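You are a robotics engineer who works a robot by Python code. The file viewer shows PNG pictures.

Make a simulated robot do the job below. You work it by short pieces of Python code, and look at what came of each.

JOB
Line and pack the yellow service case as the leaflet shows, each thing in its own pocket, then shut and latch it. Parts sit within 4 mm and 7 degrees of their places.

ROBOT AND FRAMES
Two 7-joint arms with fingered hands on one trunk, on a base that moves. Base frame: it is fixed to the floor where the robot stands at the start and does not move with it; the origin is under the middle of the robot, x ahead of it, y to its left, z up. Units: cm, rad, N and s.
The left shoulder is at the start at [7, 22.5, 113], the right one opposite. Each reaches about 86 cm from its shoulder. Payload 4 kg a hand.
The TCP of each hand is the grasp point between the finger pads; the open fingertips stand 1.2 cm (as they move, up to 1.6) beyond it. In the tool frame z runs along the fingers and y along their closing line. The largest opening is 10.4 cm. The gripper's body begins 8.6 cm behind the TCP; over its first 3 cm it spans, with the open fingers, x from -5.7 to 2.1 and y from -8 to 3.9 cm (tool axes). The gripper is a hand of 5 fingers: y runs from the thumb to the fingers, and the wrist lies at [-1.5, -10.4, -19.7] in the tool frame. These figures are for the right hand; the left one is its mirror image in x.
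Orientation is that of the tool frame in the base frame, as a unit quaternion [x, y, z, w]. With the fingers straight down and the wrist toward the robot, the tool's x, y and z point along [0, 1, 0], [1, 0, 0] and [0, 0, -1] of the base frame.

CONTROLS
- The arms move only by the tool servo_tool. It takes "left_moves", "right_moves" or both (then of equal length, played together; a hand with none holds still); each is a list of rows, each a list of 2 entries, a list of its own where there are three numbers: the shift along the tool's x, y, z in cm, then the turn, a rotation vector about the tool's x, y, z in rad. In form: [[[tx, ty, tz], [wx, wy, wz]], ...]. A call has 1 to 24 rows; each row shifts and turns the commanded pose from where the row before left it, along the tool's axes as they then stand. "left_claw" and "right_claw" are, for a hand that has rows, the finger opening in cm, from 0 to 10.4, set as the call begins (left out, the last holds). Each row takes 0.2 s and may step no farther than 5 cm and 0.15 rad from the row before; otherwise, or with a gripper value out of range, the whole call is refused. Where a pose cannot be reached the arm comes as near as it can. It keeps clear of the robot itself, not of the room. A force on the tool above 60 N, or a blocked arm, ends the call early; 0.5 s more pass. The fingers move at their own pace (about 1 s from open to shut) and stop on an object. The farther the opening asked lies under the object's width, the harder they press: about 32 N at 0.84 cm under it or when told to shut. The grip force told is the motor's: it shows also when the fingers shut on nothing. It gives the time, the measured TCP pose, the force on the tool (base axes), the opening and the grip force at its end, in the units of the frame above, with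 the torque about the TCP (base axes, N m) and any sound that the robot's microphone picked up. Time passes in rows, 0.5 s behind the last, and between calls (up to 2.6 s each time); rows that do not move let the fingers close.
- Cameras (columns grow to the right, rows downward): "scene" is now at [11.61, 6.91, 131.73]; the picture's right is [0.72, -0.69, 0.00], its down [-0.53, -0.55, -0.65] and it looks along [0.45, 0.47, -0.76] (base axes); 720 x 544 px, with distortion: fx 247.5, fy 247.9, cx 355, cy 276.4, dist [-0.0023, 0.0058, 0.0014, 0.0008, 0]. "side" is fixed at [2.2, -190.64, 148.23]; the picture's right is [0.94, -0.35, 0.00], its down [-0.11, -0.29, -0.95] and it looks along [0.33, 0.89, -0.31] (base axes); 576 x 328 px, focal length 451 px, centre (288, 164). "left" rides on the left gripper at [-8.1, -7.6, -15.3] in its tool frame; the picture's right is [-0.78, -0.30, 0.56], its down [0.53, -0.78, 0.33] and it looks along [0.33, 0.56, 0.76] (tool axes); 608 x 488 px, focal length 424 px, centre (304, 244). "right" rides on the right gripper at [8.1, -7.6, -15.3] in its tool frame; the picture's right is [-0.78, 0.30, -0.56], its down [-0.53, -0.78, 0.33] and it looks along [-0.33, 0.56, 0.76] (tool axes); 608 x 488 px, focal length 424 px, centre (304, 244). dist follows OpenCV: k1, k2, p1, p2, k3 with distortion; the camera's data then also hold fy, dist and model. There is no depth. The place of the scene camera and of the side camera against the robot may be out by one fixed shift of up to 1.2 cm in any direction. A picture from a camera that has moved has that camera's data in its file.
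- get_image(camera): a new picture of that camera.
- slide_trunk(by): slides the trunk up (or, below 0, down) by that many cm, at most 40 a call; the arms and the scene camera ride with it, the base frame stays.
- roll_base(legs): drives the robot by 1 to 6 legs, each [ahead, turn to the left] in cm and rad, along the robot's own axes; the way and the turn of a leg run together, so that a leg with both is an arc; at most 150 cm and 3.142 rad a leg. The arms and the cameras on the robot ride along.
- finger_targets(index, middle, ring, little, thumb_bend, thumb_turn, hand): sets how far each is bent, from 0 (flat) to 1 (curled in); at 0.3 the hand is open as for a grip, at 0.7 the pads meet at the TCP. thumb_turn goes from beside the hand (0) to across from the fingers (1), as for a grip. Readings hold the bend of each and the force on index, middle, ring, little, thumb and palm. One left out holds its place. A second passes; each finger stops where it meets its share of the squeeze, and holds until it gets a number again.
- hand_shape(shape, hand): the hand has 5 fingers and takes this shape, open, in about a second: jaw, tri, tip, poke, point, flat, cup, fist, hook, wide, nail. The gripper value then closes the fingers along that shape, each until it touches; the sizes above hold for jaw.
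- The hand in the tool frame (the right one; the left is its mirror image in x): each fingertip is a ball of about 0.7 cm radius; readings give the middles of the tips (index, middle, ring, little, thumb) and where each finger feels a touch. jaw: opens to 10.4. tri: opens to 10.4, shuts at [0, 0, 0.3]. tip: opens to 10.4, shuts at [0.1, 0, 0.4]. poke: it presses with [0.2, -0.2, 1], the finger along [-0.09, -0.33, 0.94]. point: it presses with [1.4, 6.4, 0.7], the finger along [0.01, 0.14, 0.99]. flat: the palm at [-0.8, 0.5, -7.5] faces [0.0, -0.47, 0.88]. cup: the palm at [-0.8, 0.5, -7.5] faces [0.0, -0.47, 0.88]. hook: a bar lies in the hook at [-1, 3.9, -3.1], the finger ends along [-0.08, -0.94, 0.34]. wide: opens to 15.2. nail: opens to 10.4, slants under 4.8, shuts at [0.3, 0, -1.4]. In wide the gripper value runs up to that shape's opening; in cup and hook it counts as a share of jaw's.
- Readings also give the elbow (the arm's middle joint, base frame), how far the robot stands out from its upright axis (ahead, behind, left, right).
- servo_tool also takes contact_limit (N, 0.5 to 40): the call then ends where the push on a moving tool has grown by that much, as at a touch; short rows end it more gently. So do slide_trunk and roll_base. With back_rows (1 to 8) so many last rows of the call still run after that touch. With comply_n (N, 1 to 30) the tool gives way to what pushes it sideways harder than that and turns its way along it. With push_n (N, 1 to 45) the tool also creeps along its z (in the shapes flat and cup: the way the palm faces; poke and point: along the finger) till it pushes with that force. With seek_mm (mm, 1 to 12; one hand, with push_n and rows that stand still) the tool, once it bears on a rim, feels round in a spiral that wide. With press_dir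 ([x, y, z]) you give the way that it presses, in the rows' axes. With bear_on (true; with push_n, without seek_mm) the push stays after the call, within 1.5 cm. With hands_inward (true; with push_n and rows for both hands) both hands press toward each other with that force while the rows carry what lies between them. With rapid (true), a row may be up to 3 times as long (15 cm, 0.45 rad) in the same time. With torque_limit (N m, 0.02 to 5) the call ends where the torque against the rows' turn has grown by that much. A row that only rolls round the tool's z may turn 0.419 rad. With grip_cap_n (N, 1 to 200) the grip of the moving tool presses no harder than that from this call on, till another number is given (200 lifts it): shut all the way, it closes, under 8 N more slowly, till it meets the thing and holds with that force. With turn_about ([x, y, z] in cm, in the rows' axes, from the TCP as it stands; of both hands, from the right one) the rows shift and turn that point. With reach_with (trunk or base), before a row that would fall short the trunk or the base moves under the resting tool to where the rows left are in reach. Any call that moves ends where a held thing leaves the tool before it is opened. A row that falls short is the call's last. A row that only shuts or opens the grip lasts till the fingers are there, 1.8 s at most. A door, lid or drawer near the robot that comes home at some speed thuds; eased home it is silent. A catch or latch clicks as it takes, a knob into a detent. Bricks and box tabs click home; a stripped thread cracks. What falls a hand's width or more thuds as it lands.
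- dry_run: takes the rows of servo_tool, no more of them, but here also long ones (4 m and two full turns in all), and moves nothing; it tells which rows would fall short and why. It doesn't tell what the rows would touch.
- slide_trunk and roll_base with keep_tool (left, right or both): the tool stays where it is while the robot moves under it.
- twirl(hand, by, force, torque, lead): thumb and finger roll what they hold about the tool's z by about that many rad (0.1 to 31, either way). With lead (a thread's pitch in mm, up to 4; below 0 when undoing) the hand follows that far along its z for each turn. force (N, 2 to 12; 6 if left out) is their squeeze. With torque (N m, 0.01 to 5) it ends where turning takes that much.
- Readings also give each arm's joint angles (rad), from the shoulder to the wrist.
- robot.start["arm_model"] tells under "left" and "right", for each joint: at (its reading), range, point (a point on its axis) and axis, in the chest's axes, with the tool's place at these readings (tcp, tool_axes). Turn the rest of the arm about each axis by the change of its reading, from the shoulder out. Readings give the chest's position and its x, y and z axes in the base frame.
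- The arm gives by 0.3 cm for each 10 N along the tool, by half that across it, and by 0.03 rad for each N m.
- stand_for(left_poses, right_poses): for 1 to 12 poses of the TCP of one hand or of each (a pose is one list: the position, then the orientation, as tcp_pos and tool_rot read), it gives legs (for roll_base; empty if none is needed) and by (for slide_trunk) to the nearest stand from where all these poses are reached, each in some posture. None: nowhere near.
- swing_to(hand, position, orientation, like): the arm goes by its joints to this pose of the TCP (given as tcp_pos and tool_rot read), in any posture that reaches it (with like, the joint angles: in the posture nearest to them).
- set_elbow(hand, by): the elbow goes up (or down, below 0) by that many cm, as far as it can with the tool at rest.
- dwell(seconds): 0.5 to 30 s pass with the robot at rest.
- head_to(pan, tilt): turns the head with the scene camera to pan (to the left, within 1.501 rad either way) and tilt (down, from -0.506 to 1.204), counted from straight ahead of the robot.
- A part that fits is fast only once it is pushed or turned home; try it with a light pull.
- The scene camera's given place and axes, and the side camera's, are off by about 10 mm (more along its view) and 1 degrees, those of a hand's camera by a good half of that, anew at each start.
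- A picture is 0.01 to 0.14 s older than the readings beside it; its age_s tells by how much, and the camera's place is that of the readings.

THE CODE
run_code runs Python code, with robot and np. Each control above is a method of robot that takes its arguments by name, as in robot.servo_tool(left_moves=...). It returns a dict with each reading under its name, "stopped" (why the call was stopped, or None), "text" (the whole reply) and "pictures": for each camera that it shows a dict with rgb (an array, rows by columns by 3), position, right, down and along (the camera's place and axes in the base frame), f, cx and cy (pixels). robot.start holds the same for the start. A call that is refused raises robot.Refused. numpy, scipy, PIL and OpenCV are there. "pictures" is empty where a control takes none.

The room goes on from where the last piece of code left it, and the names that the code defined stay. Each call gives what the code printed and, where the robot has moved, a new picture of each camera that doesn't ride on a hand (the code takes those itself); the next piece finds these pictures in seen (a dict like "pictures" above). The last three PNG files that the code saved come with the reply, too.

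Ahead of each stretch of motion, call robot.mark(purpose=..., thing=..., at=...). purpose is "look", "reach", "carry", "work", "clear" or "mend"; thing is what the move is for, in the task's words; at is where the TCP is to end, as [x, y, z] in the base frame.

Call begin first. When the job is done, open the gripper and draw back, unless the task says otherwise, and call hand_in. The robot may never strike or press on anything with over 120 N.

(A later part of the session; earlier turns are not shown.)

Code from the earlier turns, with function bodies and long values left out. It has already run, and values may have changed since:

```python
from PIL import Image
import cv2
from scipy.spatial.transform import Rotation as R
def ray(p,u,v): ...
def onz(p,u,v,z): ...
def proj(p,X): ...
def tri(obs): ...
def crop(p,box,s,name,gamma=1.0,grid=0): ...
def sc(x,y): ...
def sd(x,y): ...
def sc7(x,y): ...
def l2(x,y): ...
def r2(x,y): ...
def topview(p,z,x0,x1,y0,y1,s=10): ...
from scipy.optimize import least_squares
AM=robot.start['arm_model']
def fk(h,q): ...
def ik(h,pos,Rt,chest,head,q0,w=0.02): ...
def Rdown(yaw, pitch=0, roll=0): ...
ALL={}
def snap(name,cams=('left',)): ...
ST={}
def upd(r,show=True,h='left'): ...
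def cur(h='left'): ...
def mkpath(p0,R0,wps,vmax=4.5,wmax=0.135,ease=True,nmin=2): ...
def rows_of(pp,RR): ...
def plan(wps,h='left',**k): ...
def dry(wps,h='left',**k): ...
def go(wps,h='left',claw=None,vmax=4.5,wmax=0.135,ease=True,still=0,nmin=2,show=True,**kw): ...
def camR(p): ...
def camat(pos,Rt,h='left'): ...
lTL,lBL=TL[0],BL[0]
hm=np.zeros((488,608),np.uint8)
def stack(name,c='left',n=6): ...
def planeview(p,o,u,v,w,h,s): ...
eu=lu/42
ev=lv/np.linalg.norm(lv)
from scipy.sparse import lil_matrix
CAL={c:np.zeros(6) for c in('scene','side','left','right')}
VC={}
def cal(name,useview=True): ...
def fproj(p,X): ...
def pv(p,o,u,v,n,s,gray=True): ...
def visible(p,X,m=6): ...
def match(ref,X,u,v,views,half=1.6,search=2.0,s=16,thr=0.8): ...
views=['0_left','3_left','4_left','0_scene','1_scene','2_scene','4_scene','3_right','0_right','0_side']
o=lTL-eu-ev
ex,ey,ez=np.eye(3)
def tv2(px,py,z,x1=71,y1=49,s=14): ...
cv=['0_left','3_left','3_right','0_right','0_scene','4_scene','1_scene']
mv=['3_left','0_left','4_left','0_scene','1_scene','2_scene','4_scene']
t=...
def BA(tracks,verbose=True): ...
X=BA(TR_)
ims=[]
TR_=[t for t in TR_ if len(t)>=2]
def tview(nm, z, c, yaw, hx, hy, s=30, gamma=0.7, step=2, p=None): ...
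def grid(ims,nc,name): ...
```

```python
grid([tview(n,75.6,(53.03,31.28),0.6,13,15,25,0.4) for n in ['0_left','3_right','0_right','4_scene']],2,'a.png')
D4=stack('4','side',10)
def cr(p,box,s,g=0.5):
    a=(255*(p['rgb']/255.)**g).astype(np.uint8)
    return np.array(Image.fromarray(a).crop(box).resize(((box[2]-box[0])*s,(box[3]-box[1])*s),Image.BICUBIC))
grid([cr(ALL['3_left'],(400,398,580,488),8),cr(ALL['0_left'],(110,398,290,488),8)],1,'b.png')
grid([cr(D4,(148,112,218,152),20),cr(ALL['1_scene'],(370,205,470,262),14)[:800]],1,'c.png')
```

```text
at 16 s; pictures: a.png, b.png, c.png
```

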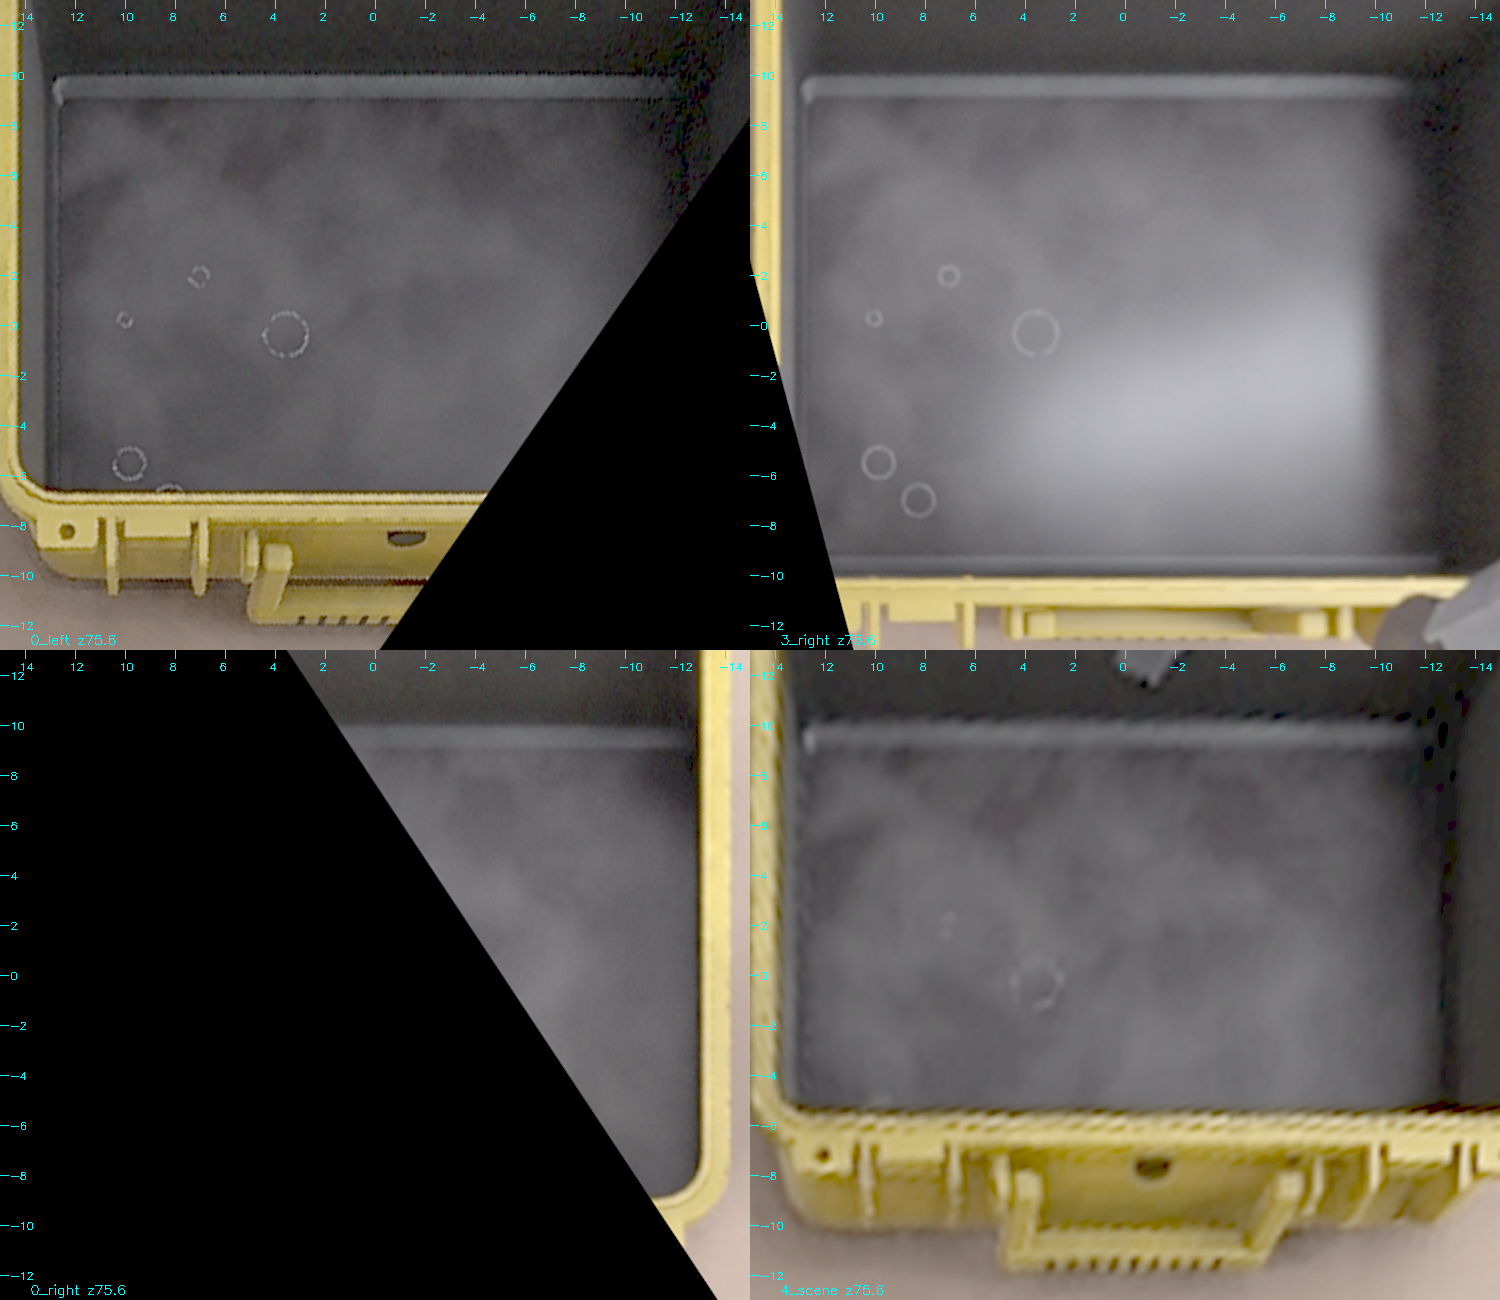

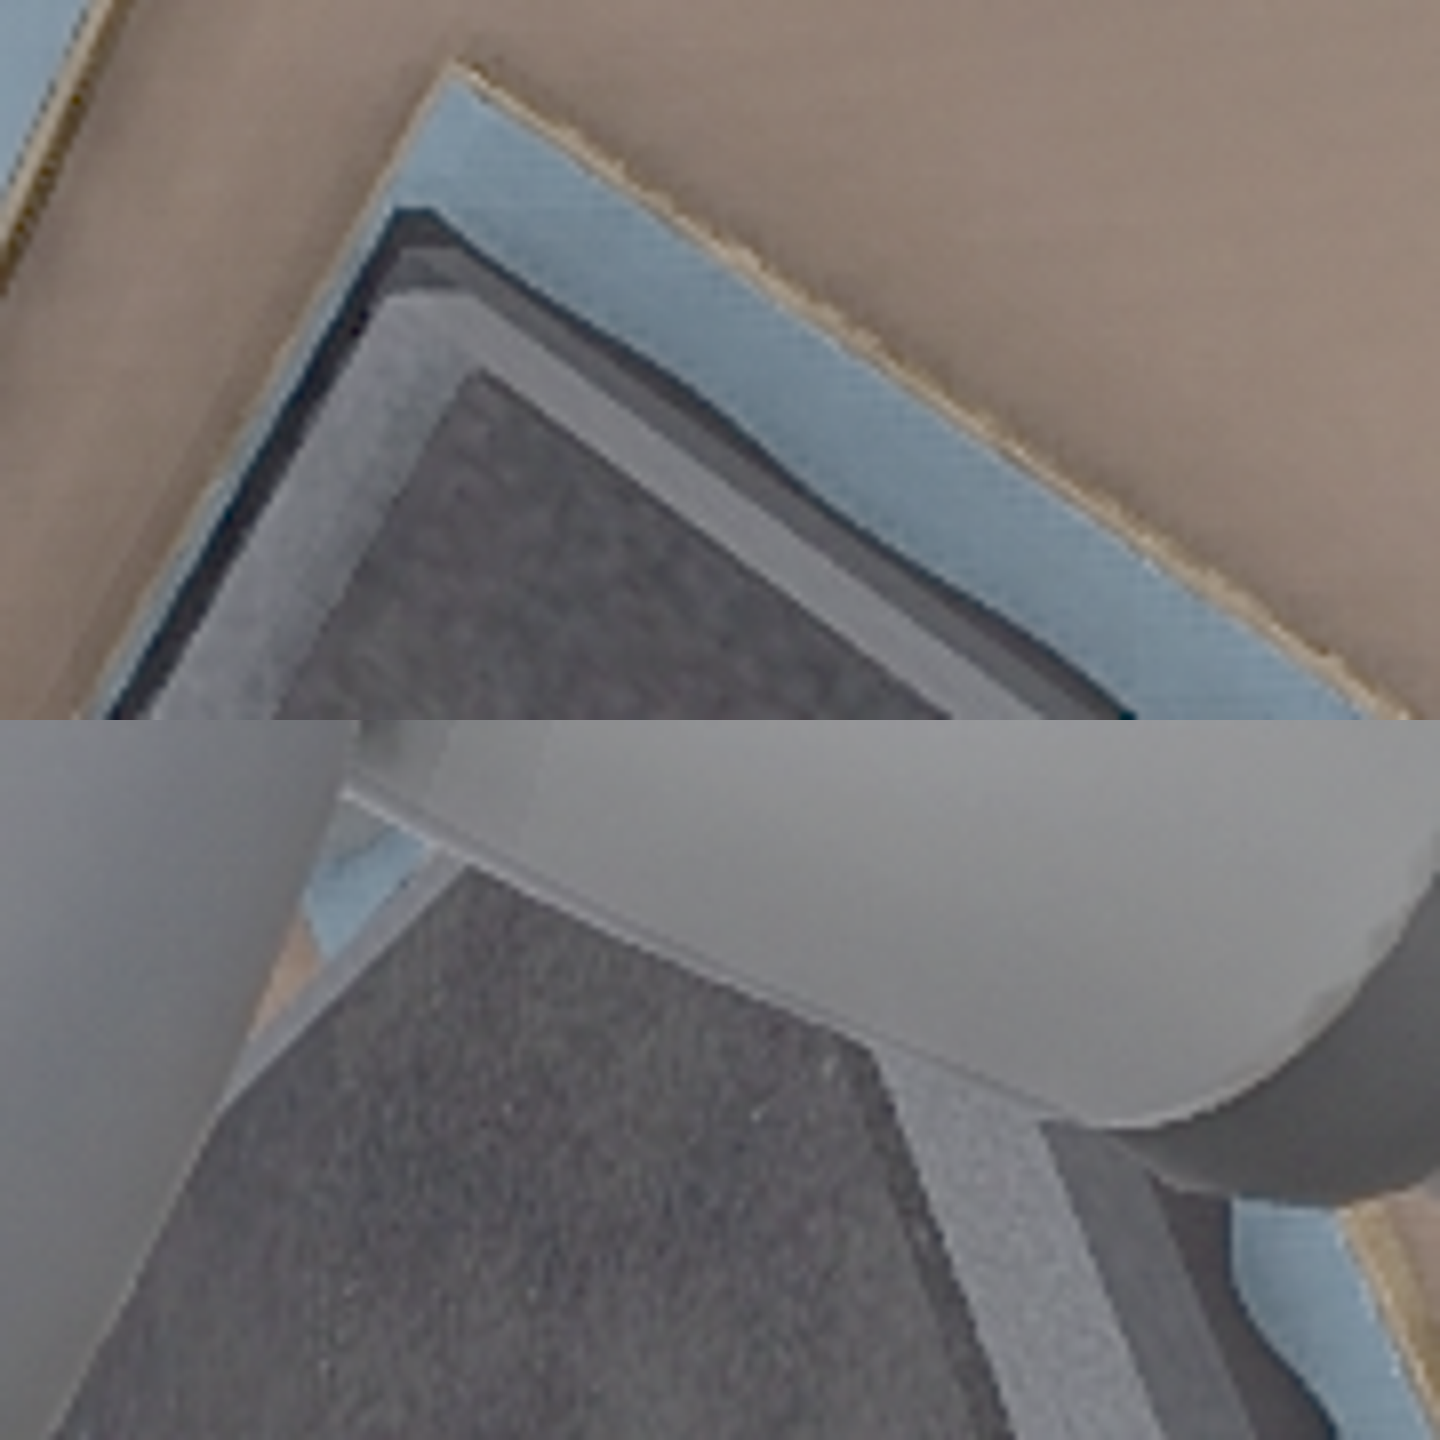

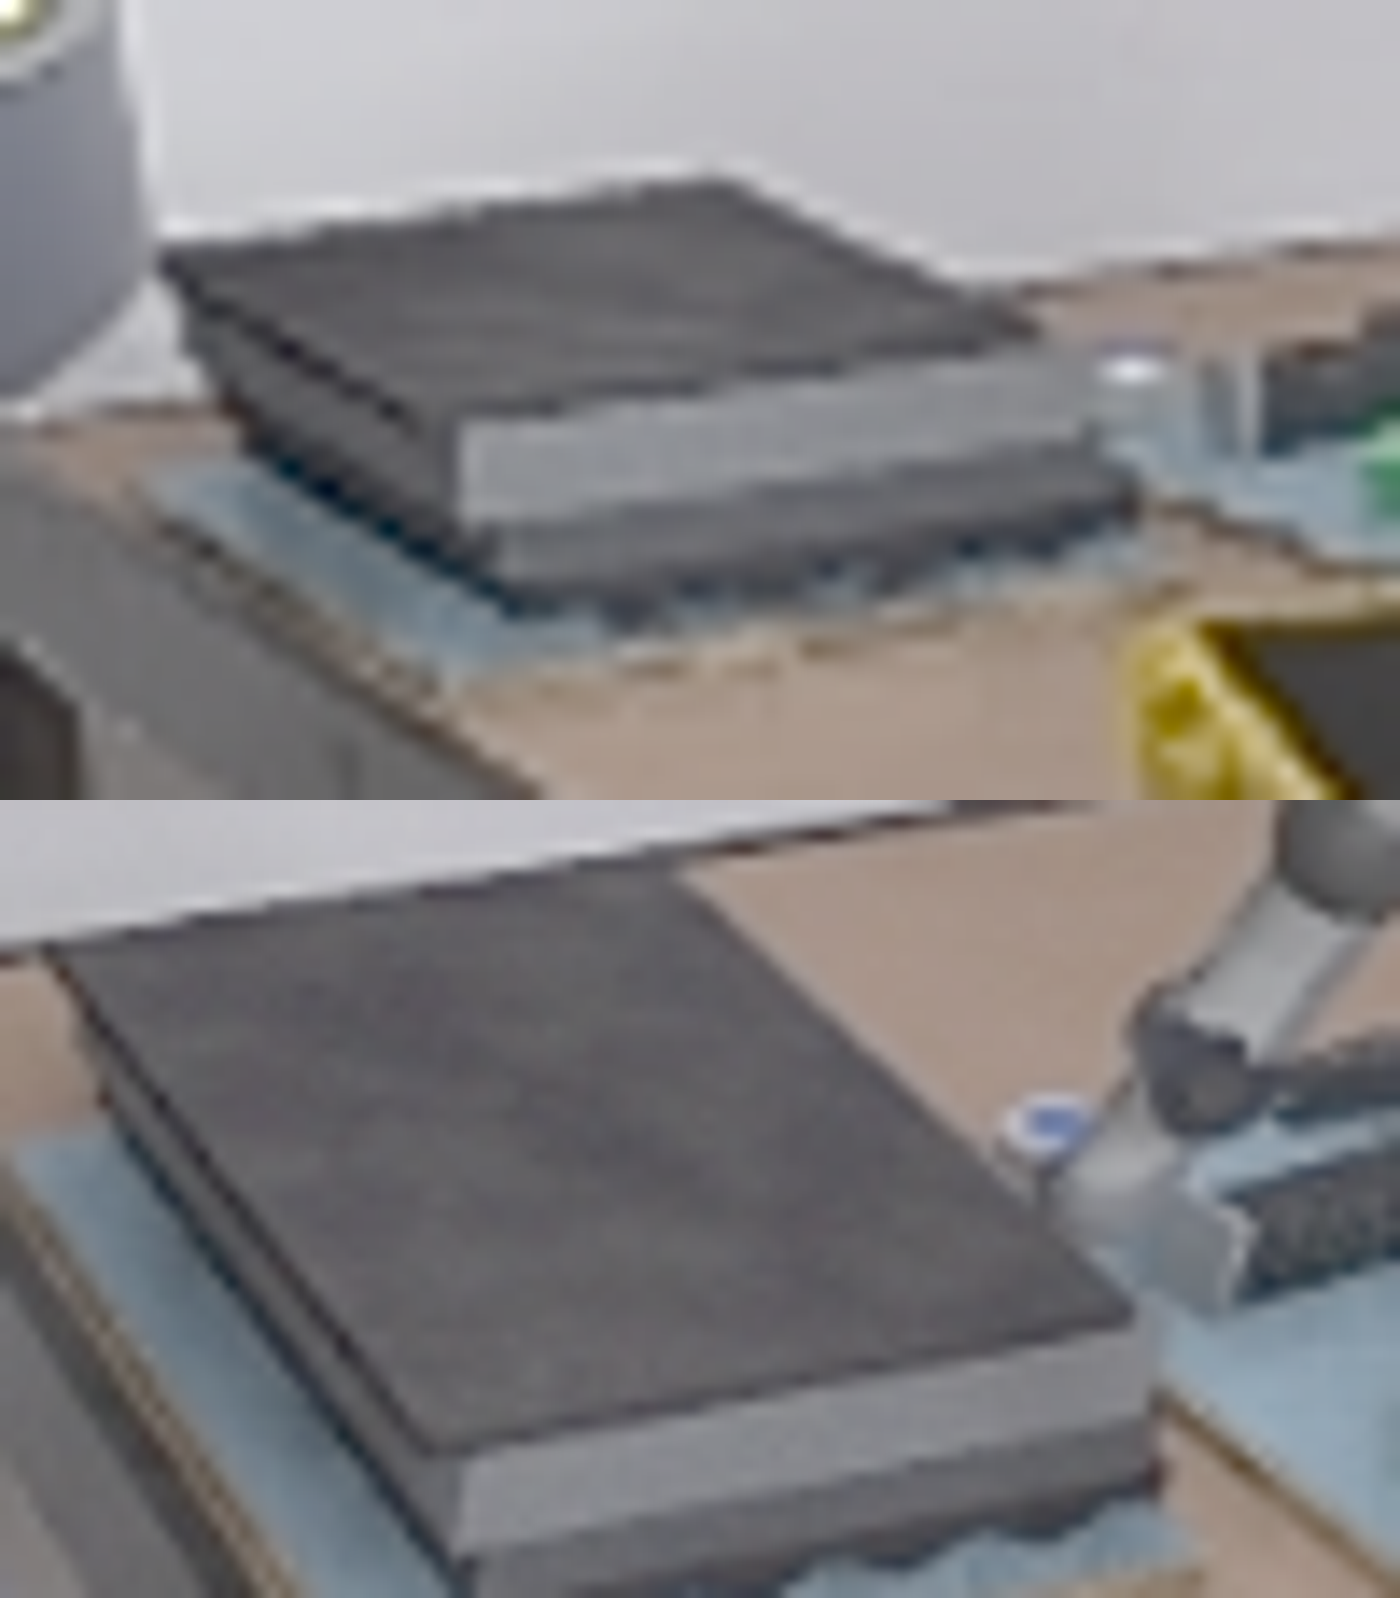

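```python
nn=np.array([0.970,0.243,0]);mm=np.array([-0.243,0.970,0])
def azint(obs):
    A=[];b=[]
    for nm,u,v in obs:
        o,d=ray(cal(nm),u,v);k=np.array([-d[1],d[0]]);k/=np.linalg.norm(k);A.append(k);b.append(k@o[:2])
    return np.linalg.lstsq(np.array(A),np.array(b),rcond=None)[0]
w=azint([('0_side',242,20),('1_scene',557,0),('0_scene',270,10),('4_scene',70,0)]);print('wall corner',w,w@nn[:2],w@mm[:2])
def T3(*o): return tri([(cal(n),u,v) for n,u,v in o])
print('pad BR',T3(('3_left',400+480/8-.44,398+372/8-.44),('1_scene',370+1130/14-.46,205+518/14-.46),('0_scene',170+778/7-.43,140+440/7-.43)))
print('pad FR',T3(('1_scene',370+428/14-.46,205+645/14-.46),('0_scene',170+466/7-.43,140+645/7-.43),('4_scene',206,360)))
def nullfam(h,pos,Rt,chest=None,head=None,n=60,seed=0):
    chest=np.array(ST['chest position']) if chest is None else np.array(chest,float)
    head=np.arctan2(ST['chest axes'][0][1],ST['chest axes'][0][0]) if head is None else head
    rg=np.array(AM[h]['range']);rs=np.random.default_rng(seed);out=[]
    for i in range(n):
        q,e,pt=ik(h,pos,Rt,chest,head,rs.uniform(rg[:,0],rg[:,1])*0.8,w=0.005)
        if e<0.1 and all(np.abs(q-o[0]).max()>0.3 for o in out): out.append((q,pt))
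    return sorted(out,key=lambda o:o[1][3][2])
def showfam(h,pos,Rt,**k):
    for q,pt in nullfam(h,pos,Rt,**k):
        rg=np.array(AM[h]['range']);mg=np.minimum(q-rg[:,0],rg[:,1]-q).min()
        print('   q',q,'elbow',pt[3],'n%.0f m%.0f'%(pt[3]@nn,pt[3]@mm),'wrist',pt[5],'margin %.2f'%mg)
def Rside(az,down=0,roll=0):
    # tool z toward azimuth az, pitched down by 'down'; tool y downward (thumb on top)
    a=np.radians(az);z=np.array([np.cos(a),np.sin(a),0]);y=np.array([0,0,-1.]);x=np.cross(y,z)
    return np.array([x,y,z]).T@R.from_euler('x',-down,degrees=True).as_matrix()@R.from_euler('z',roll,degrees=True).as_matrix()
print(Rside(90,20))
print('push');showfam('left',(30.6,95.5,85),Rdown(104,-10),n=30)
print('grey');showfam('left',(33,88,82),Rdown(14),n=30)
print('pinch');showfam('right',(36.5,74.5,83.7),Rside(104),n=30)
print('lay');showfam('right',(53,22,85),Rside(90.6,24),n=30)
```

```text
wall corner [ 93.19 145.6 ] 125.77157341759589 118.58834541877941
pad BR (array([45.11, 79.6 , 83.37]), [0.01, 0.22, 0.23])
pad FR (array([26.52, 75.13, 83.32]), [0.53, 0.14, 0.65])
[[ 1.   -0.    0.  ]
 [-0.   -0.34  0.94]
 [ 0.   -0.94 -0.34]]
push
   q [ 0.3   0.31  1.49  2.16 -0.59 -1.99  0.22] elbow [28.59 67.26 83.67] n44 m58 wrist [ 30.81  88.48 106.25] margin 0.02
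   q [ 0.36  0.3   1.51  2.16  2.5   1.95 -2.98] elbow [30.26 66.56 84.24] n46 m57 wrist [ 30.8   88.48 106.25] margin 0.02
   q [ 0.61  0.3   1.58  2.16 -0.81 -1.78 -0.04] elbow [36.56 64.21 87.73] n51 m53 wrist [ 30.81  88.48 106.25] margin 0.22
   q [-0.85  0.53  1.28  2.16  0.59 -1.99  1.47] elbow [ 2.6  82.78 94.54] n23 m80 wrist [ 30.81  88.47 106.25] margin 0.02
   q [-0.85  0.53  1.29  2.16 -2.56  1.99 -1.68] elbow [ 2.6  82.79 94.55] n23 m80 wrist [ 30.8   88.48 106.25] margin 0.02
   q [ 1.41  0.38  1.78  2.16 -1.15 -1.1  -0.48] elbow [ 48.44  62.96 107.99] n62 m49 wrist [ 30.81  88.48 106.25] margin 0.35
   q [ 1.49  2.43 -1.8   2.16  1.02 -1.47  1.96] elbow [  0.89  88.28 114.59] n22 m85 wrist [ 30.8   88.47 106.25] margin 0.13
   q [ 2.02  0.53  1.86  2.16 -1.23 -0.54 -0.77] elbow [ 45.6   68.22 124.56] n61 m55 wrist [ 30.81  88.48 106.25] margin 0.35
   q [ 0.93  2.36 -1.67  2.16  1.16 -1.07  2.17] elbow [  7.05  87.9  126.25] n28 m84 wrist [ 30.8   88.47 106.25] margin 0.20
   q [ 0.65  2.35 -1.59  2.16 -1.93  0.88 -0.87] elbow [ 11.47  86.67 130.49] n32 m81 wrist [ 30.81  88.48 106.25] margin 0.21
   q [2.4  0.62 1.85 2.16 2.12 0.22 1.96] elbow [ 39.5   72.92 131.69] n56 m61 wrist [ 30.8   88.47 106.25] margin 0.35
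   q [ 2.55  0.65  1.84  2.16 -0.55 -0.13 -1.72] elbow [ 36.61  74.79 133.52] n54 m64 wrist [ 30.8   88.48 106.25] margin 0.35
   q [-0.58  2.48 -1.31  2.16  2.65  0.12  1.36] elbow [ 36.4   74.92 133.63] n54 m64 wrist [ 30.81  88.47 106.25] margin 0.08
   q [-0.55  2.48 -1.31  2.16 -0.3  -0.11 -1.98] elbow [ 35.81  75.29 133.92] n53 m64 wrist [ 30.8   88.48 106.25] margin 0.09
   q [ 2.62  0.67  1.83  2.16 -0.05 -0.11 -2.25] elbow [ 35.1   75.72 134.24] n52 m65 wrist [ 30.8   88.48 106.25] margin 0.35
   q [ 2.67  0.68  1.82  2.16  0.34 -0.11 -2.66] elbow [ 33.98  76.38 134.68] n52 m66 wrist [ 30.8   88.48 106.25] margin 0.29
grey
   q [ 0.01  0.12  1.68  2.26 -2.54  1.99  2.39] elbow [18.03 64.62 80.59] n33 m58 wrist [ 22.49  86.93 101.73] margin 0.02
   q [-0.37  0.11  1.52  2.26  0.85 -1.72 -0.44] elbow [ 6.87 68.04 82.66] n23 m64 wrist [ 22.5   86.92 101.73] margin 0.25
   q [-0.45  0.12  1.48  2.26 -2.25  1.65  2.76] elbow [ 4.63 69.   83.73] n21 m66 wrist [ 22.49  86.93 101.73] margin 0.24
   q [-0.82  0.18  1.33  2.26 -2.1   1.33  2.98] elbow [-3.5  73.8  90.94] n15 m72 wrist [ 22.5   86.93 101.73] margin 0.02
   q [-0.93  0.21  1.29  2.26  1.07 -1.23 -0.1 ] elbow [-5.15 75.29 93.66] n13 m74 wrist [ 22.5   86.92 101.73] margin 0.22
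   q [ 1.19  2.55 -2.01  2.26 -2.36  0.3  -2.33] elbow [ -1.04  85.82 121.97] n20 m83 wrist [ 22.5   86.93 101.74] margin 0.02
   q [ 2.03  0.78  1.91  2.26 -1.01 -1.41 -2.65] elbow [ 42.96  75.76 122.26] n60 m63 wrist [ 22.5   86.93 101.73] margin 0.25
   q [ 1.09  2.5  -2.    2.26  0.52 -0.23  1.13] elbow [  1.06  86.24 124.19] n22 m83 wrist [ 22.49  86.93 101.73] margin 0.06
   q [ 2.35  0.85  1.8   2.26 -1.07 -1.2  -2.78] elbow [ 38.4   78.8  127.14] n56 m67 wrist [ 22.5   86.93 101.73] margin 0.22
   q [2.43 0.86 1.76 2.26 2.06 1.15 0.33] elbow [ 37.08  79.5  128.13] n55 m68 wrist [ 22.5   86.92 101.73] margin 0.25
   q [ 0.84  2.42 -1.96  2.26 -0.41 -0.22  2.17] elbow [  6.41  86.66 128.3 ] n27 m83 wrist [ 22.49  86.93 101.73] margin 0.15
   q [2.77 0.88 1.62 2.26 2.02 0.94 0.21] elbow [ 31.27  82.06 131.13] n50 m72 wrist [ 22.5   86.92 101.73] margin 0.19
   q [ 0.17  2.28 -1.74  2.26  2.04  0.61 -0.02] elbow [ 20.98  85.08 132.7 ] n41 m77 wrist [ 22.5   86.92 101.73] margin 0.25
pinch
lay
   q [ 0.73  0.05 -0.33  1.39  0.84 -1.99  1.84] elbow [23.4   7.96 89.66] n25 m2 wrist [ 51.65   8.22 102.57] margin 0.02
   q [ 0.9   0.33 -0.78  1.39 -1.85  1.68 -1.13] elbow [23.01 -0.67 94.45] n22 m-6 wrist [ 51.65   8.21 102.57] margin 0.32
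   q [ 1.14  0.47 -1.21  1.39 -1.53  1.4  -1.1 ] elbow [ 23.68  -5.23 101.14] n22 m-11 wrist [ 51.65   8.21 102.57] margin 0.61
   q [ 1.4   0.51 -1.63  1.39  1.91 -1.16  2.  ] elbow [ 24.89  -6.61 107.92] n23 m-12 wrist [ 51.64   8.22 102.57] margin 0.85
   q [ 1.42  0.5  -1.67  1.39 -1.2   1.14 -1.15] elbow [ 25.01  -6.61 108.52] n23 m-12 wrist [ 51.65   8.21 102.57] margin 0.87
   q [ 1.63  0.46 -2.    1.39 -0.92  0.97 -1.26] elbow [ 26.3   -5.68 113.93] n24 m-12 wrist [ 51.65   8.21 102.57] margin 0.57
   q [ 1.74  0.4  -2.2   1.39  2.43 -0.88  1.77] elbow [ 27.22  -4.21 117.17] n25 m-11 wrist [ 51.65   8.22 102.57] margin 0.37
at 16 s; pictures: none, as the robot has not moved
```

```python
def bestq(h,pos,Rt,chest,head,n=12,q0=None):
    rg=np.array(AM[h]['range']);best=None
    mid=rg.mean(1);hw=(rg[:,1]-rg[:,0])/2
    Rc=R.from_euler('z',head).as_matrix();p=Rc.T@(np.array(pos)-chest);Rl=Rc.T@Rt
    def f(q):
        a,b,_=fk(h,q);mg=np.minimum(q-rg[:,0],rg[:,1]-q)
        return np.r_[10*(a-p),200*R.from_matrix(b@Rl.T).as_rotvec(),np.clip(0.7-mg,0,9)**2*2]
    starts=[np.array(ST[h+'_joint angles'])] if q0 is None else [q0]
    for s0 in starts:
        s=least_squares(f,np.clip(s0,rg[:,0]+.02,rg[:,1]-.02),bounds=(rg[:,0]+.01,rg[:,1]-.01),max_nfev=100)
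        q=s.x;e=np.linalg.norm(s.fun[:6])/10;mg=np.minimum(q-rg[:,0],rg[:,1]-q).min()
    pt=fk(h,q)[2]@Rc.T+chest
    return q,e,mg,pt
for hd in(-10,0,8):
  for cz in (113,103):
    for az in (104,85,65):
        q,e,mg,pt=bestq('right',(36.7,74,83.1),Rside(az),np.array([2.2,40,cz]),np.radians(hd))
        print(hd,cz,az,'err %.1f mg %.2f'%(e,mg),q,pt[3])
```

```text
-10 113 104 err 0.0 mg 0.08 [ 0.96 -0.33 -1.57  1.2  -1.64  0.75 -0.7 ] [32.02 24.55 95.42]
-10 113 85 err 0.0 mg 0.12 [ 0.84 -0.29 -1.58  1.42 -2.32  0.73  0.03] [29.89 23.66 92.21]
-10 113 65 err 0.0 mg 0.03 [ 0.93 -0.37 -1.78  1.49 -2.82  0.86  0.87] [31.07 25.99 94.72]
-10 103 104 err 0.0 mg 0.08 [ 1.24 -0.32 -1.57  1.36 -1.52  0.74 -0.48] [35.9  23.72 93.1 ]
-10 103 85 err 0.0 mg 0.09 [ 1.15 -0.31 -1.57  1.56 -2.19  0.79  0.27] [34.97 23.61 90.51]
-10 103 65 err 0.3 mg 0.01 [ 0.99 -0.39 -1.57  1.65 -2.68  1.08  0.73] [32.22 26.5  86.76]
0 113 104 err 0.0 mg 0.27 [ 1.01 -0.13 -1.57  1.38 -1.75  0.67 -0.49] [36.65 23.7  95.67]
0 113 85 err 0.0 mg 0.28 [ 0.92 -0.12 -1.59  1.56 -2.45  0.72  0.29] [35.04 23.46 93.27]
0 113 65 err 0.0 mg 0.01 [ 1.21 -0.29 -1.94  1.61 -2.85  0.88  1.32] [ 38.01  28.8  101.41]
0 103 104 err 0.0 mg 0.28 [ 1.27 -0.12 -1.57  1.52 -1.65  0.69 -0.28] [40.28 23.44 93.46]
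0 103 85 err 0.0 mg 0.26 [ 1.21 -0.14 -1.58  1.7  -2.3   0.8   0.48] [39.47 24.07 91.47]
0 103 65 err 0.0 mg 0.13 [ 1.33 -0.28 -1.72  1.75 -2.64  1.03  1.17] [39.47 28.37 95.39]
8 113 104 err 0.0 mg 0.43 [ 1.03  0.03 -1.57  1.51 -1.86  0.62 -0.32] [40.2  23.54 96.01]
8 113 85 err 0.0 mg 0.31 [ 0.89  0.02 -1.53  1.67 -2.56  0.77  0.39] [37.52 23.71 92.28]
8 113 65 err 0.2 mg 0.01 [ 1.55 -0.34 -2.18  1.7  -2.85  0.87  1.84] [ 40.81  35.23 111.21]
8 103 104 err 0.0 mg 0.44 [ 1.29  0.04 -1.57  1.65 -1.77  0.66 -0.11] [43.61 23.65 93.76]
8 103 85 err 0.0 mg 0.40 [ 1.25  0.   -1.59  1.81 -2.39  0.82  0.65] [42.97 24.93 92.48]
8 103 65 err 0.0 mg 0.21 [ 1.47 -0.17 -1.8   1.84 -2.65  1.05  1.39] [42.84 30.65 99.25]
at 16 s; pictures: none, as the robot has not moved
```

```python
robot.mark(purpose="reach",thing="base foam pad",at=[45.5,47.7,105.1])
r=upd(robot.roll_base(legs=[[0,0.335]]))
print(r['robot x, y, heading'],r['right_tcp_pos'],r['left_elbow'],r['right_elbow'])
S5=stack('5','scene');L5=stack('5','left');R5=stack('5','right')
crop(L5,(0,0,608,488),2,'a.png',0.7)
crop(S5,(0,0,720,544),2,'b.png',0.7)
```

```text
t 17.7 stop None | pos [60.86, 92.9, 107.62] F [-0.1, 0.4, -0.3] w 10.39 g 0.0
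[2.52, 39.84, 0.01] [45.33, 48.38, 105.12] [20.04, 93.23, 109.45] [40.3, 16.12, 124.25]
at 18 s; pictures: scene, side, a.png, b.png
```

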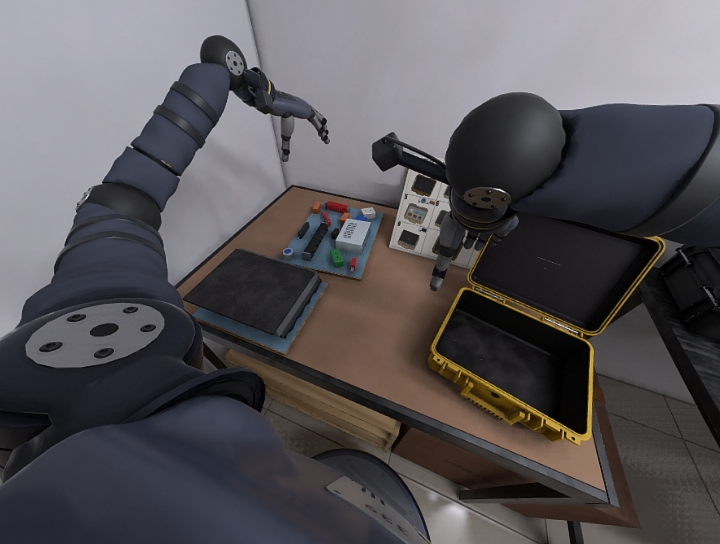

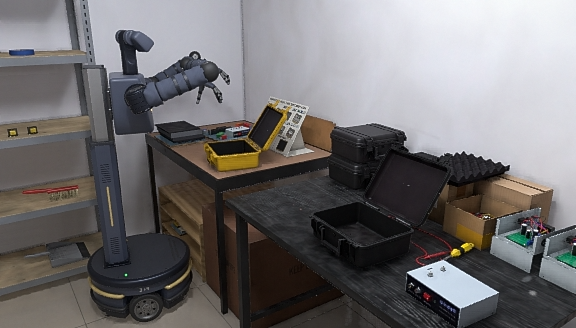

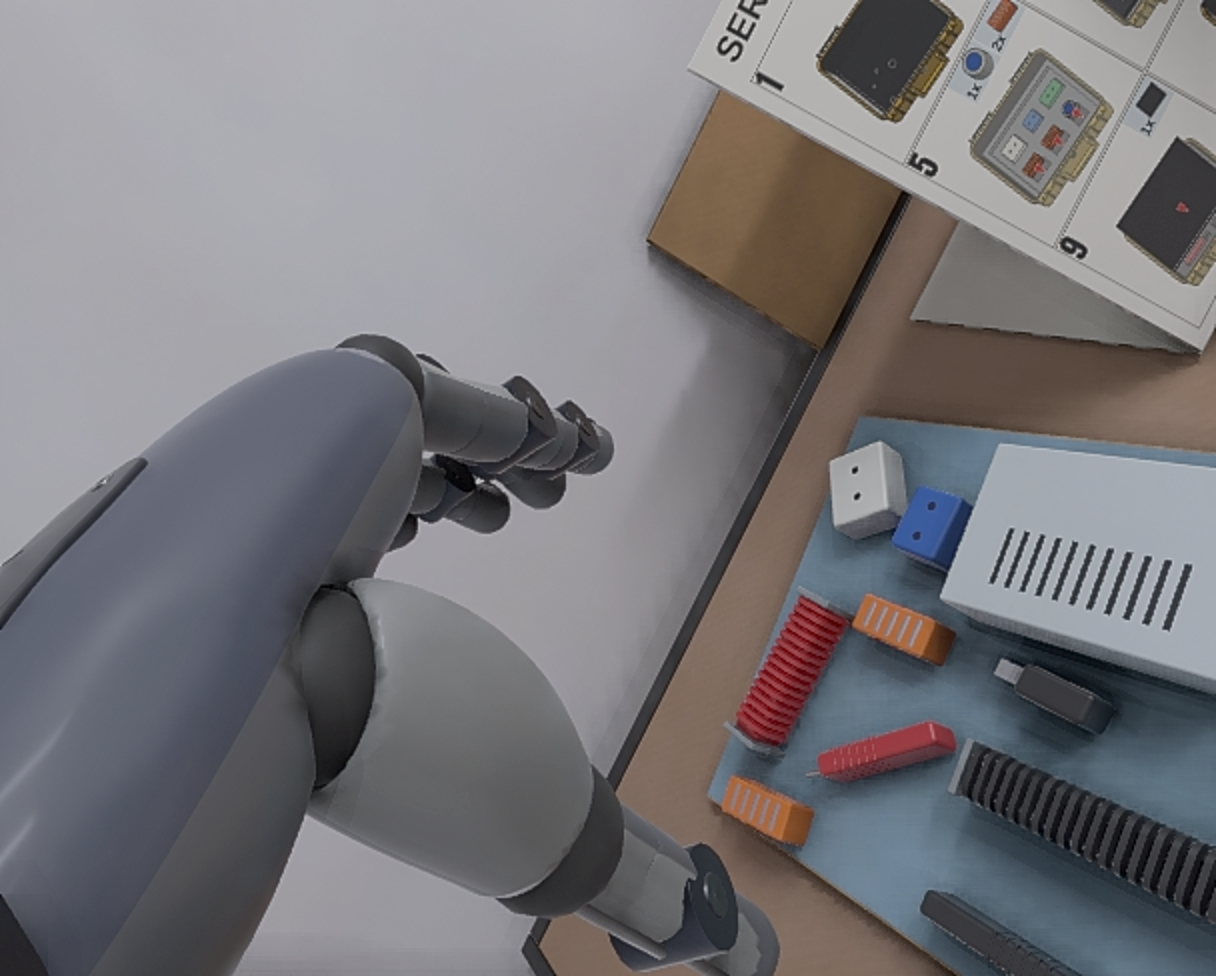

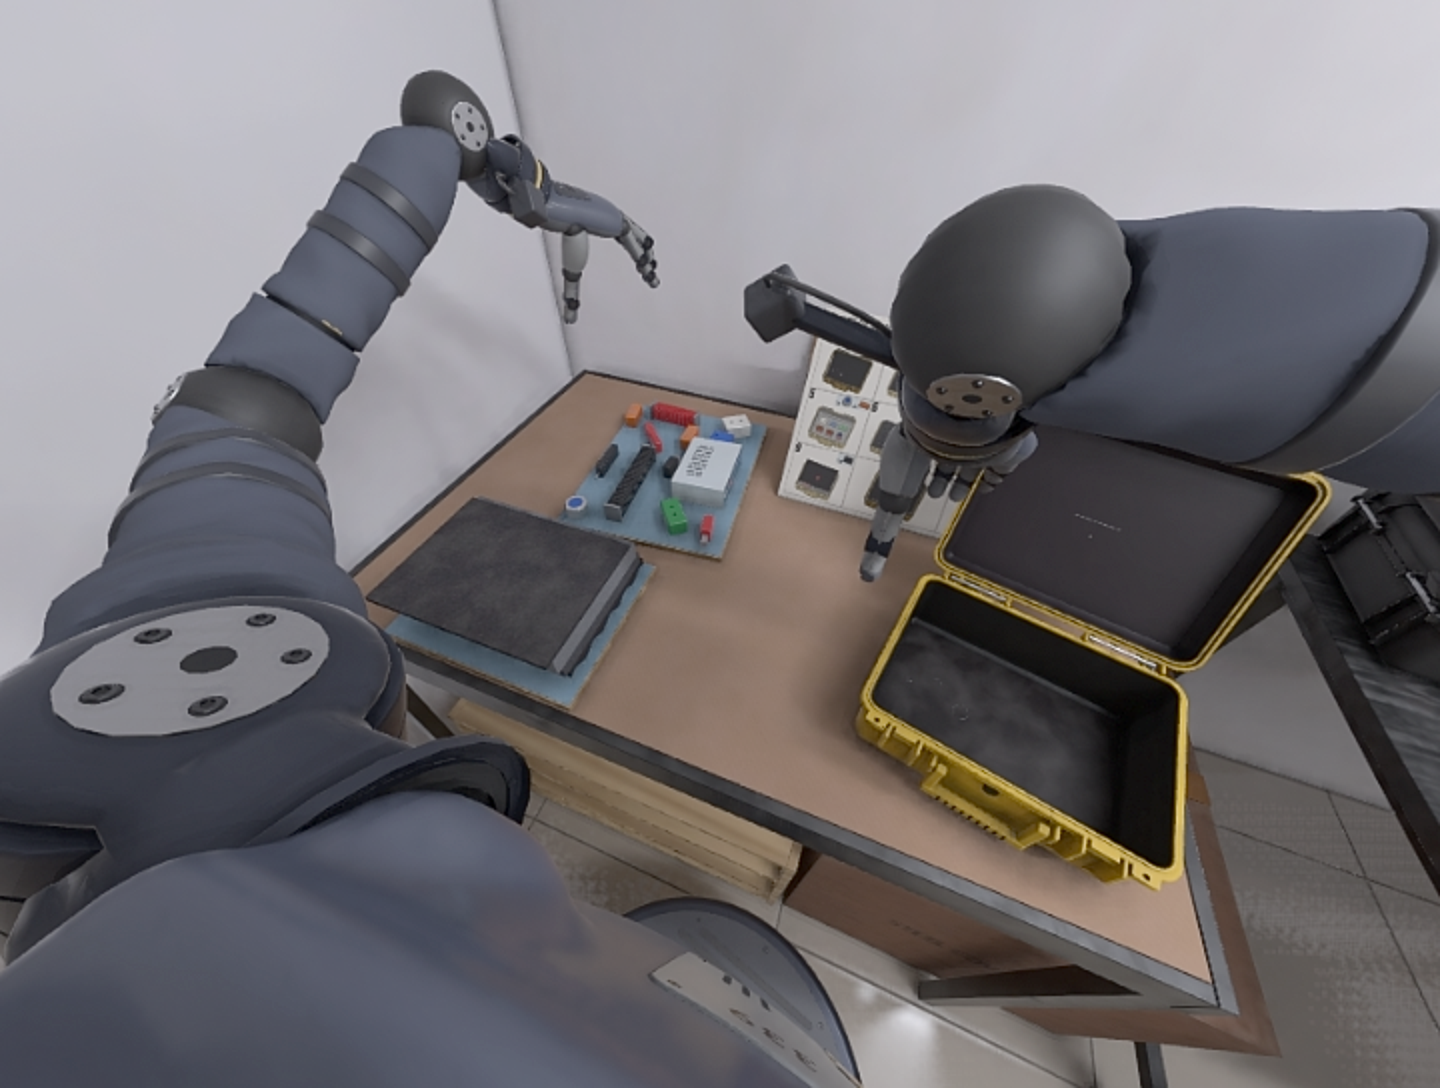

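```python
TM=[dict(ref='4_left',u=eu,v=ev,half=2.0,fix=True) for i in range(45)]+[dict(ref=list(t)[0],u=ex,v=ey,half=1.3,fix=True) for t in TR_[45:]]
def tX(t): return tri([(cal(n),*uv) for n,uv in t.items()])[0]
def extend(new,search=0.8,thr=0.85,skip=()):
    k=0
    for i,(t,m) in enumerate(zip(TR_,TM)):
        if not m['fix'] or i in skip: continue
        X=tX(t); o_,d_=ray(cal(m['ref']),*t[m['ref']]); X=o_+d_*((X-o_)@d_)
        r=match(m['ref'],X,m['u'],m['v'],new,half=m['half'],search=search,thr=thr)
        for n in new:
            if n in r and n!=m['ref']: t[n]=r[n];k+=1
    print('added',k)
def addtrack(ref,uv,z,views,half=1.0,search=0.8,thr=0.8,fix=False,u=None,v=None,X=None):
    X=onz(cal(ref),*uv,z) if X is None else X
    u=ex if u is None else u; v=ey if v is None else v
    t=match(ref,X,u,v,views,half=half,search=search,thr=thr)
    if len(t)>=2: TR_.append(t);TM.append(dict(ref=ref,u=u,v=v,half=half,fix=fix)); print(uv,list(t),tri([(cal(n),*a) for n,a in t.items()]))
    else: print(uv,'no match')
extend(['5_left','5_scene','5_right'])
vs=['3_left','5_left','5_scene','4_scene','2_scene']
addtrack('5_left',(503,278),80.1,['3_left'],half=1.5)
addtrack('5_left',(587,298),80.1,['3_left'],half=1.5)
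addtrack('5_left',(461,260),78.3,['3_left'],half=1.2)
addtrack('5_left',(599,174),75.3,vs,half=1.5,fix=True)
addtrack('5_left',(430,209),75.7,vs,half=1.2,fix=True)
X=BA(TR_)
grid([tview(n,83.35,(32.9,89.6),13.8,13,17,22,0.5) for n in ['5_scene','1_scene','4_scene','0_left']],2,'a.png')
crop(R5,(0,0,608,488),2,'b.png',0.7)
```

```text
added 68
(503, 278) ['5_left', '3_left'] (array([72.87, 86.64, 79.97]), [0.03, 0.03])
(587, 298) no match
(461, 260) ['5_left', '3_left'] (array([79.3 , 87.61, 78.47]), [0.0, 0.0])
(599, 174) no match
(430, 209) ['5_left', '5_scene', '4_scene', '2_scene'] (array([90.32, 84.44, 76.02]), [0.06, 0.04, 0.04, 0.14])
scene [-0.14  1.05 -1.05] [ 0.83  0.31 -0.53] +- [0.15 0.26 0.24] [0.13 0.13 0.14]
side [-0.04 -0.03  0.24] [0.24 0.01 0.28] +- [1.16 1.16 1.49] [0.31 0.31 0.92]
left [-0.53 -0.1  -0.05] [ 0.04 -0.45 -0.12] +- [0.21 0.16 0.25] [0.15 0.11 0.12]
right [ 0.21 -0.01  0.88] [ 0.18  0.4  -0.07] +- [0.2  0.2  0.26] [0.19 0.16 0.14]
   0_left 44 med 0.07 [-0.02 -0.03  0.03] [ 0.02  0.01 -0.  ]
   0_right 4 med 0.16 [-0.02  0.   -0.01] [-0.02 -0.03  0.01]
   0_scene 45 med 0.09 [ 0.    0.01 -0.03] [-0.01 -0.01  0.02]
   0_side 3 med 1.25 [-0. -0.  0.] [0.01 0.   0.01]
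   1_scene 45 med 0.11 [-0.08  0.04 -0.01] [-0.02 -0.04  0.01]
   2_scene 25 med 0.09 [ 0.01 -0.01  0.02] [ 0.06  0.03 -0.  ]
   3_left 41 med 0.05 [-0.01  0.03 -0.06] [-0.01 -0.04  0.03]
   3_right 9 med 0.06 [ 0.02  0.03 -0.02] [-0.   -0.01 -0.03]
   4_left 45 med 0.09 [ 0.02 -0.    0.02] [ 0.02  0.   -0.02]
   4_scene 51 med 0.08 [ 0.05 -0.02  0.02] [ 0.02  0.02 -0.02]
   5_left 18 med 0.06 [0.01 0.01 0.  ] [-0.02  0.02 -0.01]
   5_right 20 med 0.13 [ 0.01 -0.03  0.03] [0.02 0.05 0.02]
   5_scene 34 med 0.11 [ 0.01 -0.01 -0.01] [-0.03  0.01 -0.02]
at 18 s; pictures: a.png, b.png
```

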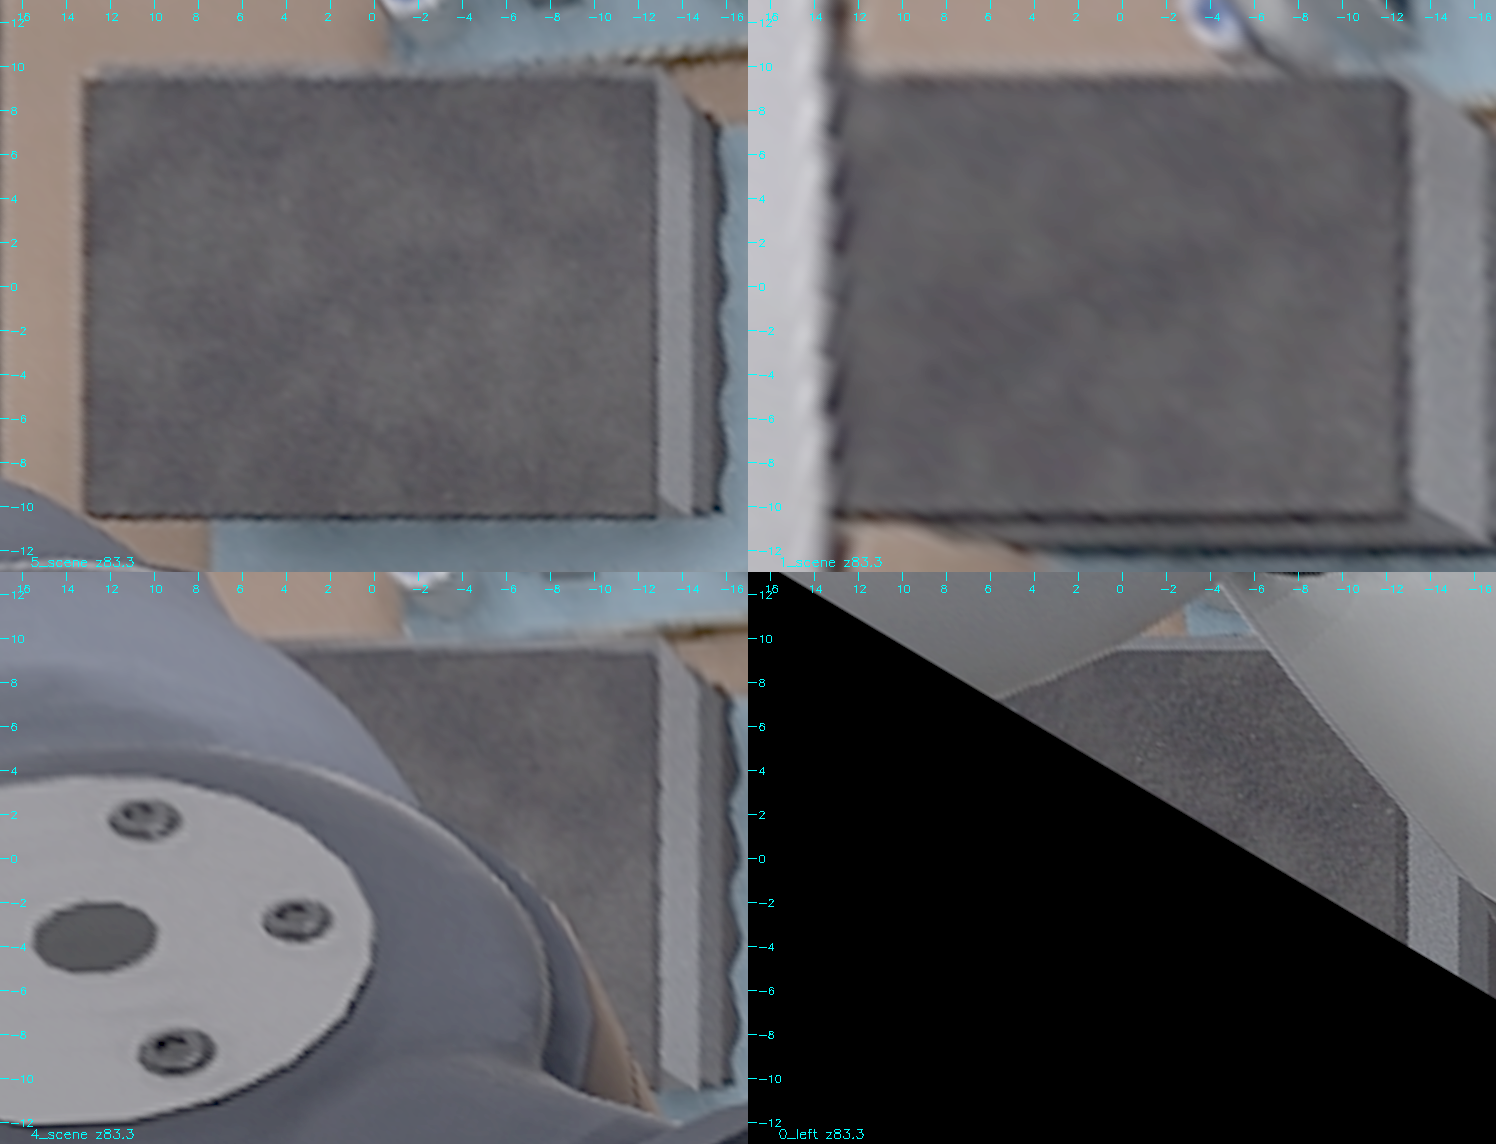

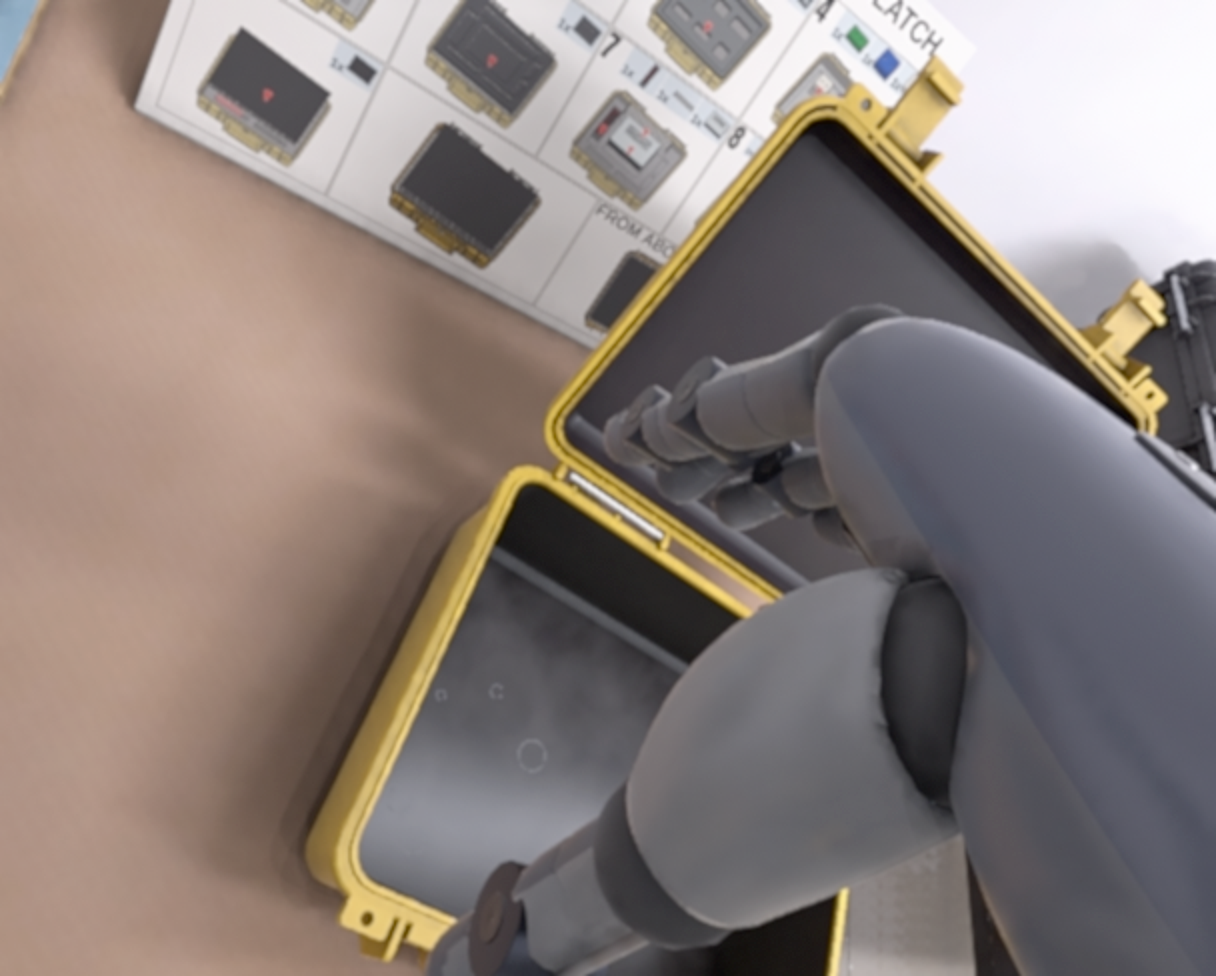

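```python
a=np.radians(13.8);sn=np.array([np.cos(a),np.sin(a),0]);sm=np.array([-np.sin(a),np.cos(a),0])
E0=np.array([35.40,77.45,83.35])
Rd=Rside(103.8,40)
pre=E0-0.6*sm+np.array([0,0,0.9])
wps=[(pre-5*sm+[1,0,8],Rside(106,48)),(pre,Rd)]
dry(wps,'right')
robot.mark(purpose="reach",thing="base foam pad",at=pre.tolist())
r=go(wps,'right',claw=5.0)
def tips(h):
    p,Rm=cur(h); return np.array(ST[h+'_fingertips'])@Rm.T+p
print(np.array(r['right_fingertips']),r['right_bend'])
T=tips('right')-E0;print(np.c_[T@sn,T@sm,T[:,2]])
R6=stack('6','right');S6=stack('6','scene')
crop(R6,(0,0,608,488),2,'a.png',0.7)
```

```text
14 rows: right hand would fall short: row 9, 10, 11, 12 (row 9: the arm would meet the robot's body; short by 1.7 cm and 0.087 rad; no clear posture reaches the last pose from here; it does with the tool turned by [0.506, 0.122, 0.0] rad about the base axes; with reach_with the robot looks for a place from which the rows are in reach)
right fingertips at the last pose, as now bent (base frame): [[37.1, 73.6, 79.7], [35.5, 73.2, 79.6], [33.9, 72.5, 79.8], [32.7, 70.8, 81.2], [34.8, 80.7, 88.8]]
t 19.9 stop None | pos [40.26, 65.91, 97.63] F [0.5, 0.0, 0.2] w 4.99 g 0.0
   err [  4.72 -10.96  13.38] [-14.5  -12.62  19.92] q [ 1.78 -0.37 -1.57  1.28 -1.49  1.59 -0.52] elb [38.77, 31.79, 119.39] chest z 113.13
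[[ 0.6   3.18  0.36]
 [-1.14  3.28  0.34]
 [-2.71  3.29 -0.02]
 [-4.23  3.35 -1.2 ]
 [ 0.02 -3.32  0.36]] [0.51, 0.51, 0.51, 0.51, 0.5, 1.0]
[[  3.61 -14.43  12.37]
 [  2.03 -15.14  12.17]
 [  0.61 -15.9   12.32]
 [ -0.65 -17.1   13.14]
 [  0.78  -9.59  15.71]]
at 20 s; pictures: scene, side, a.png
```

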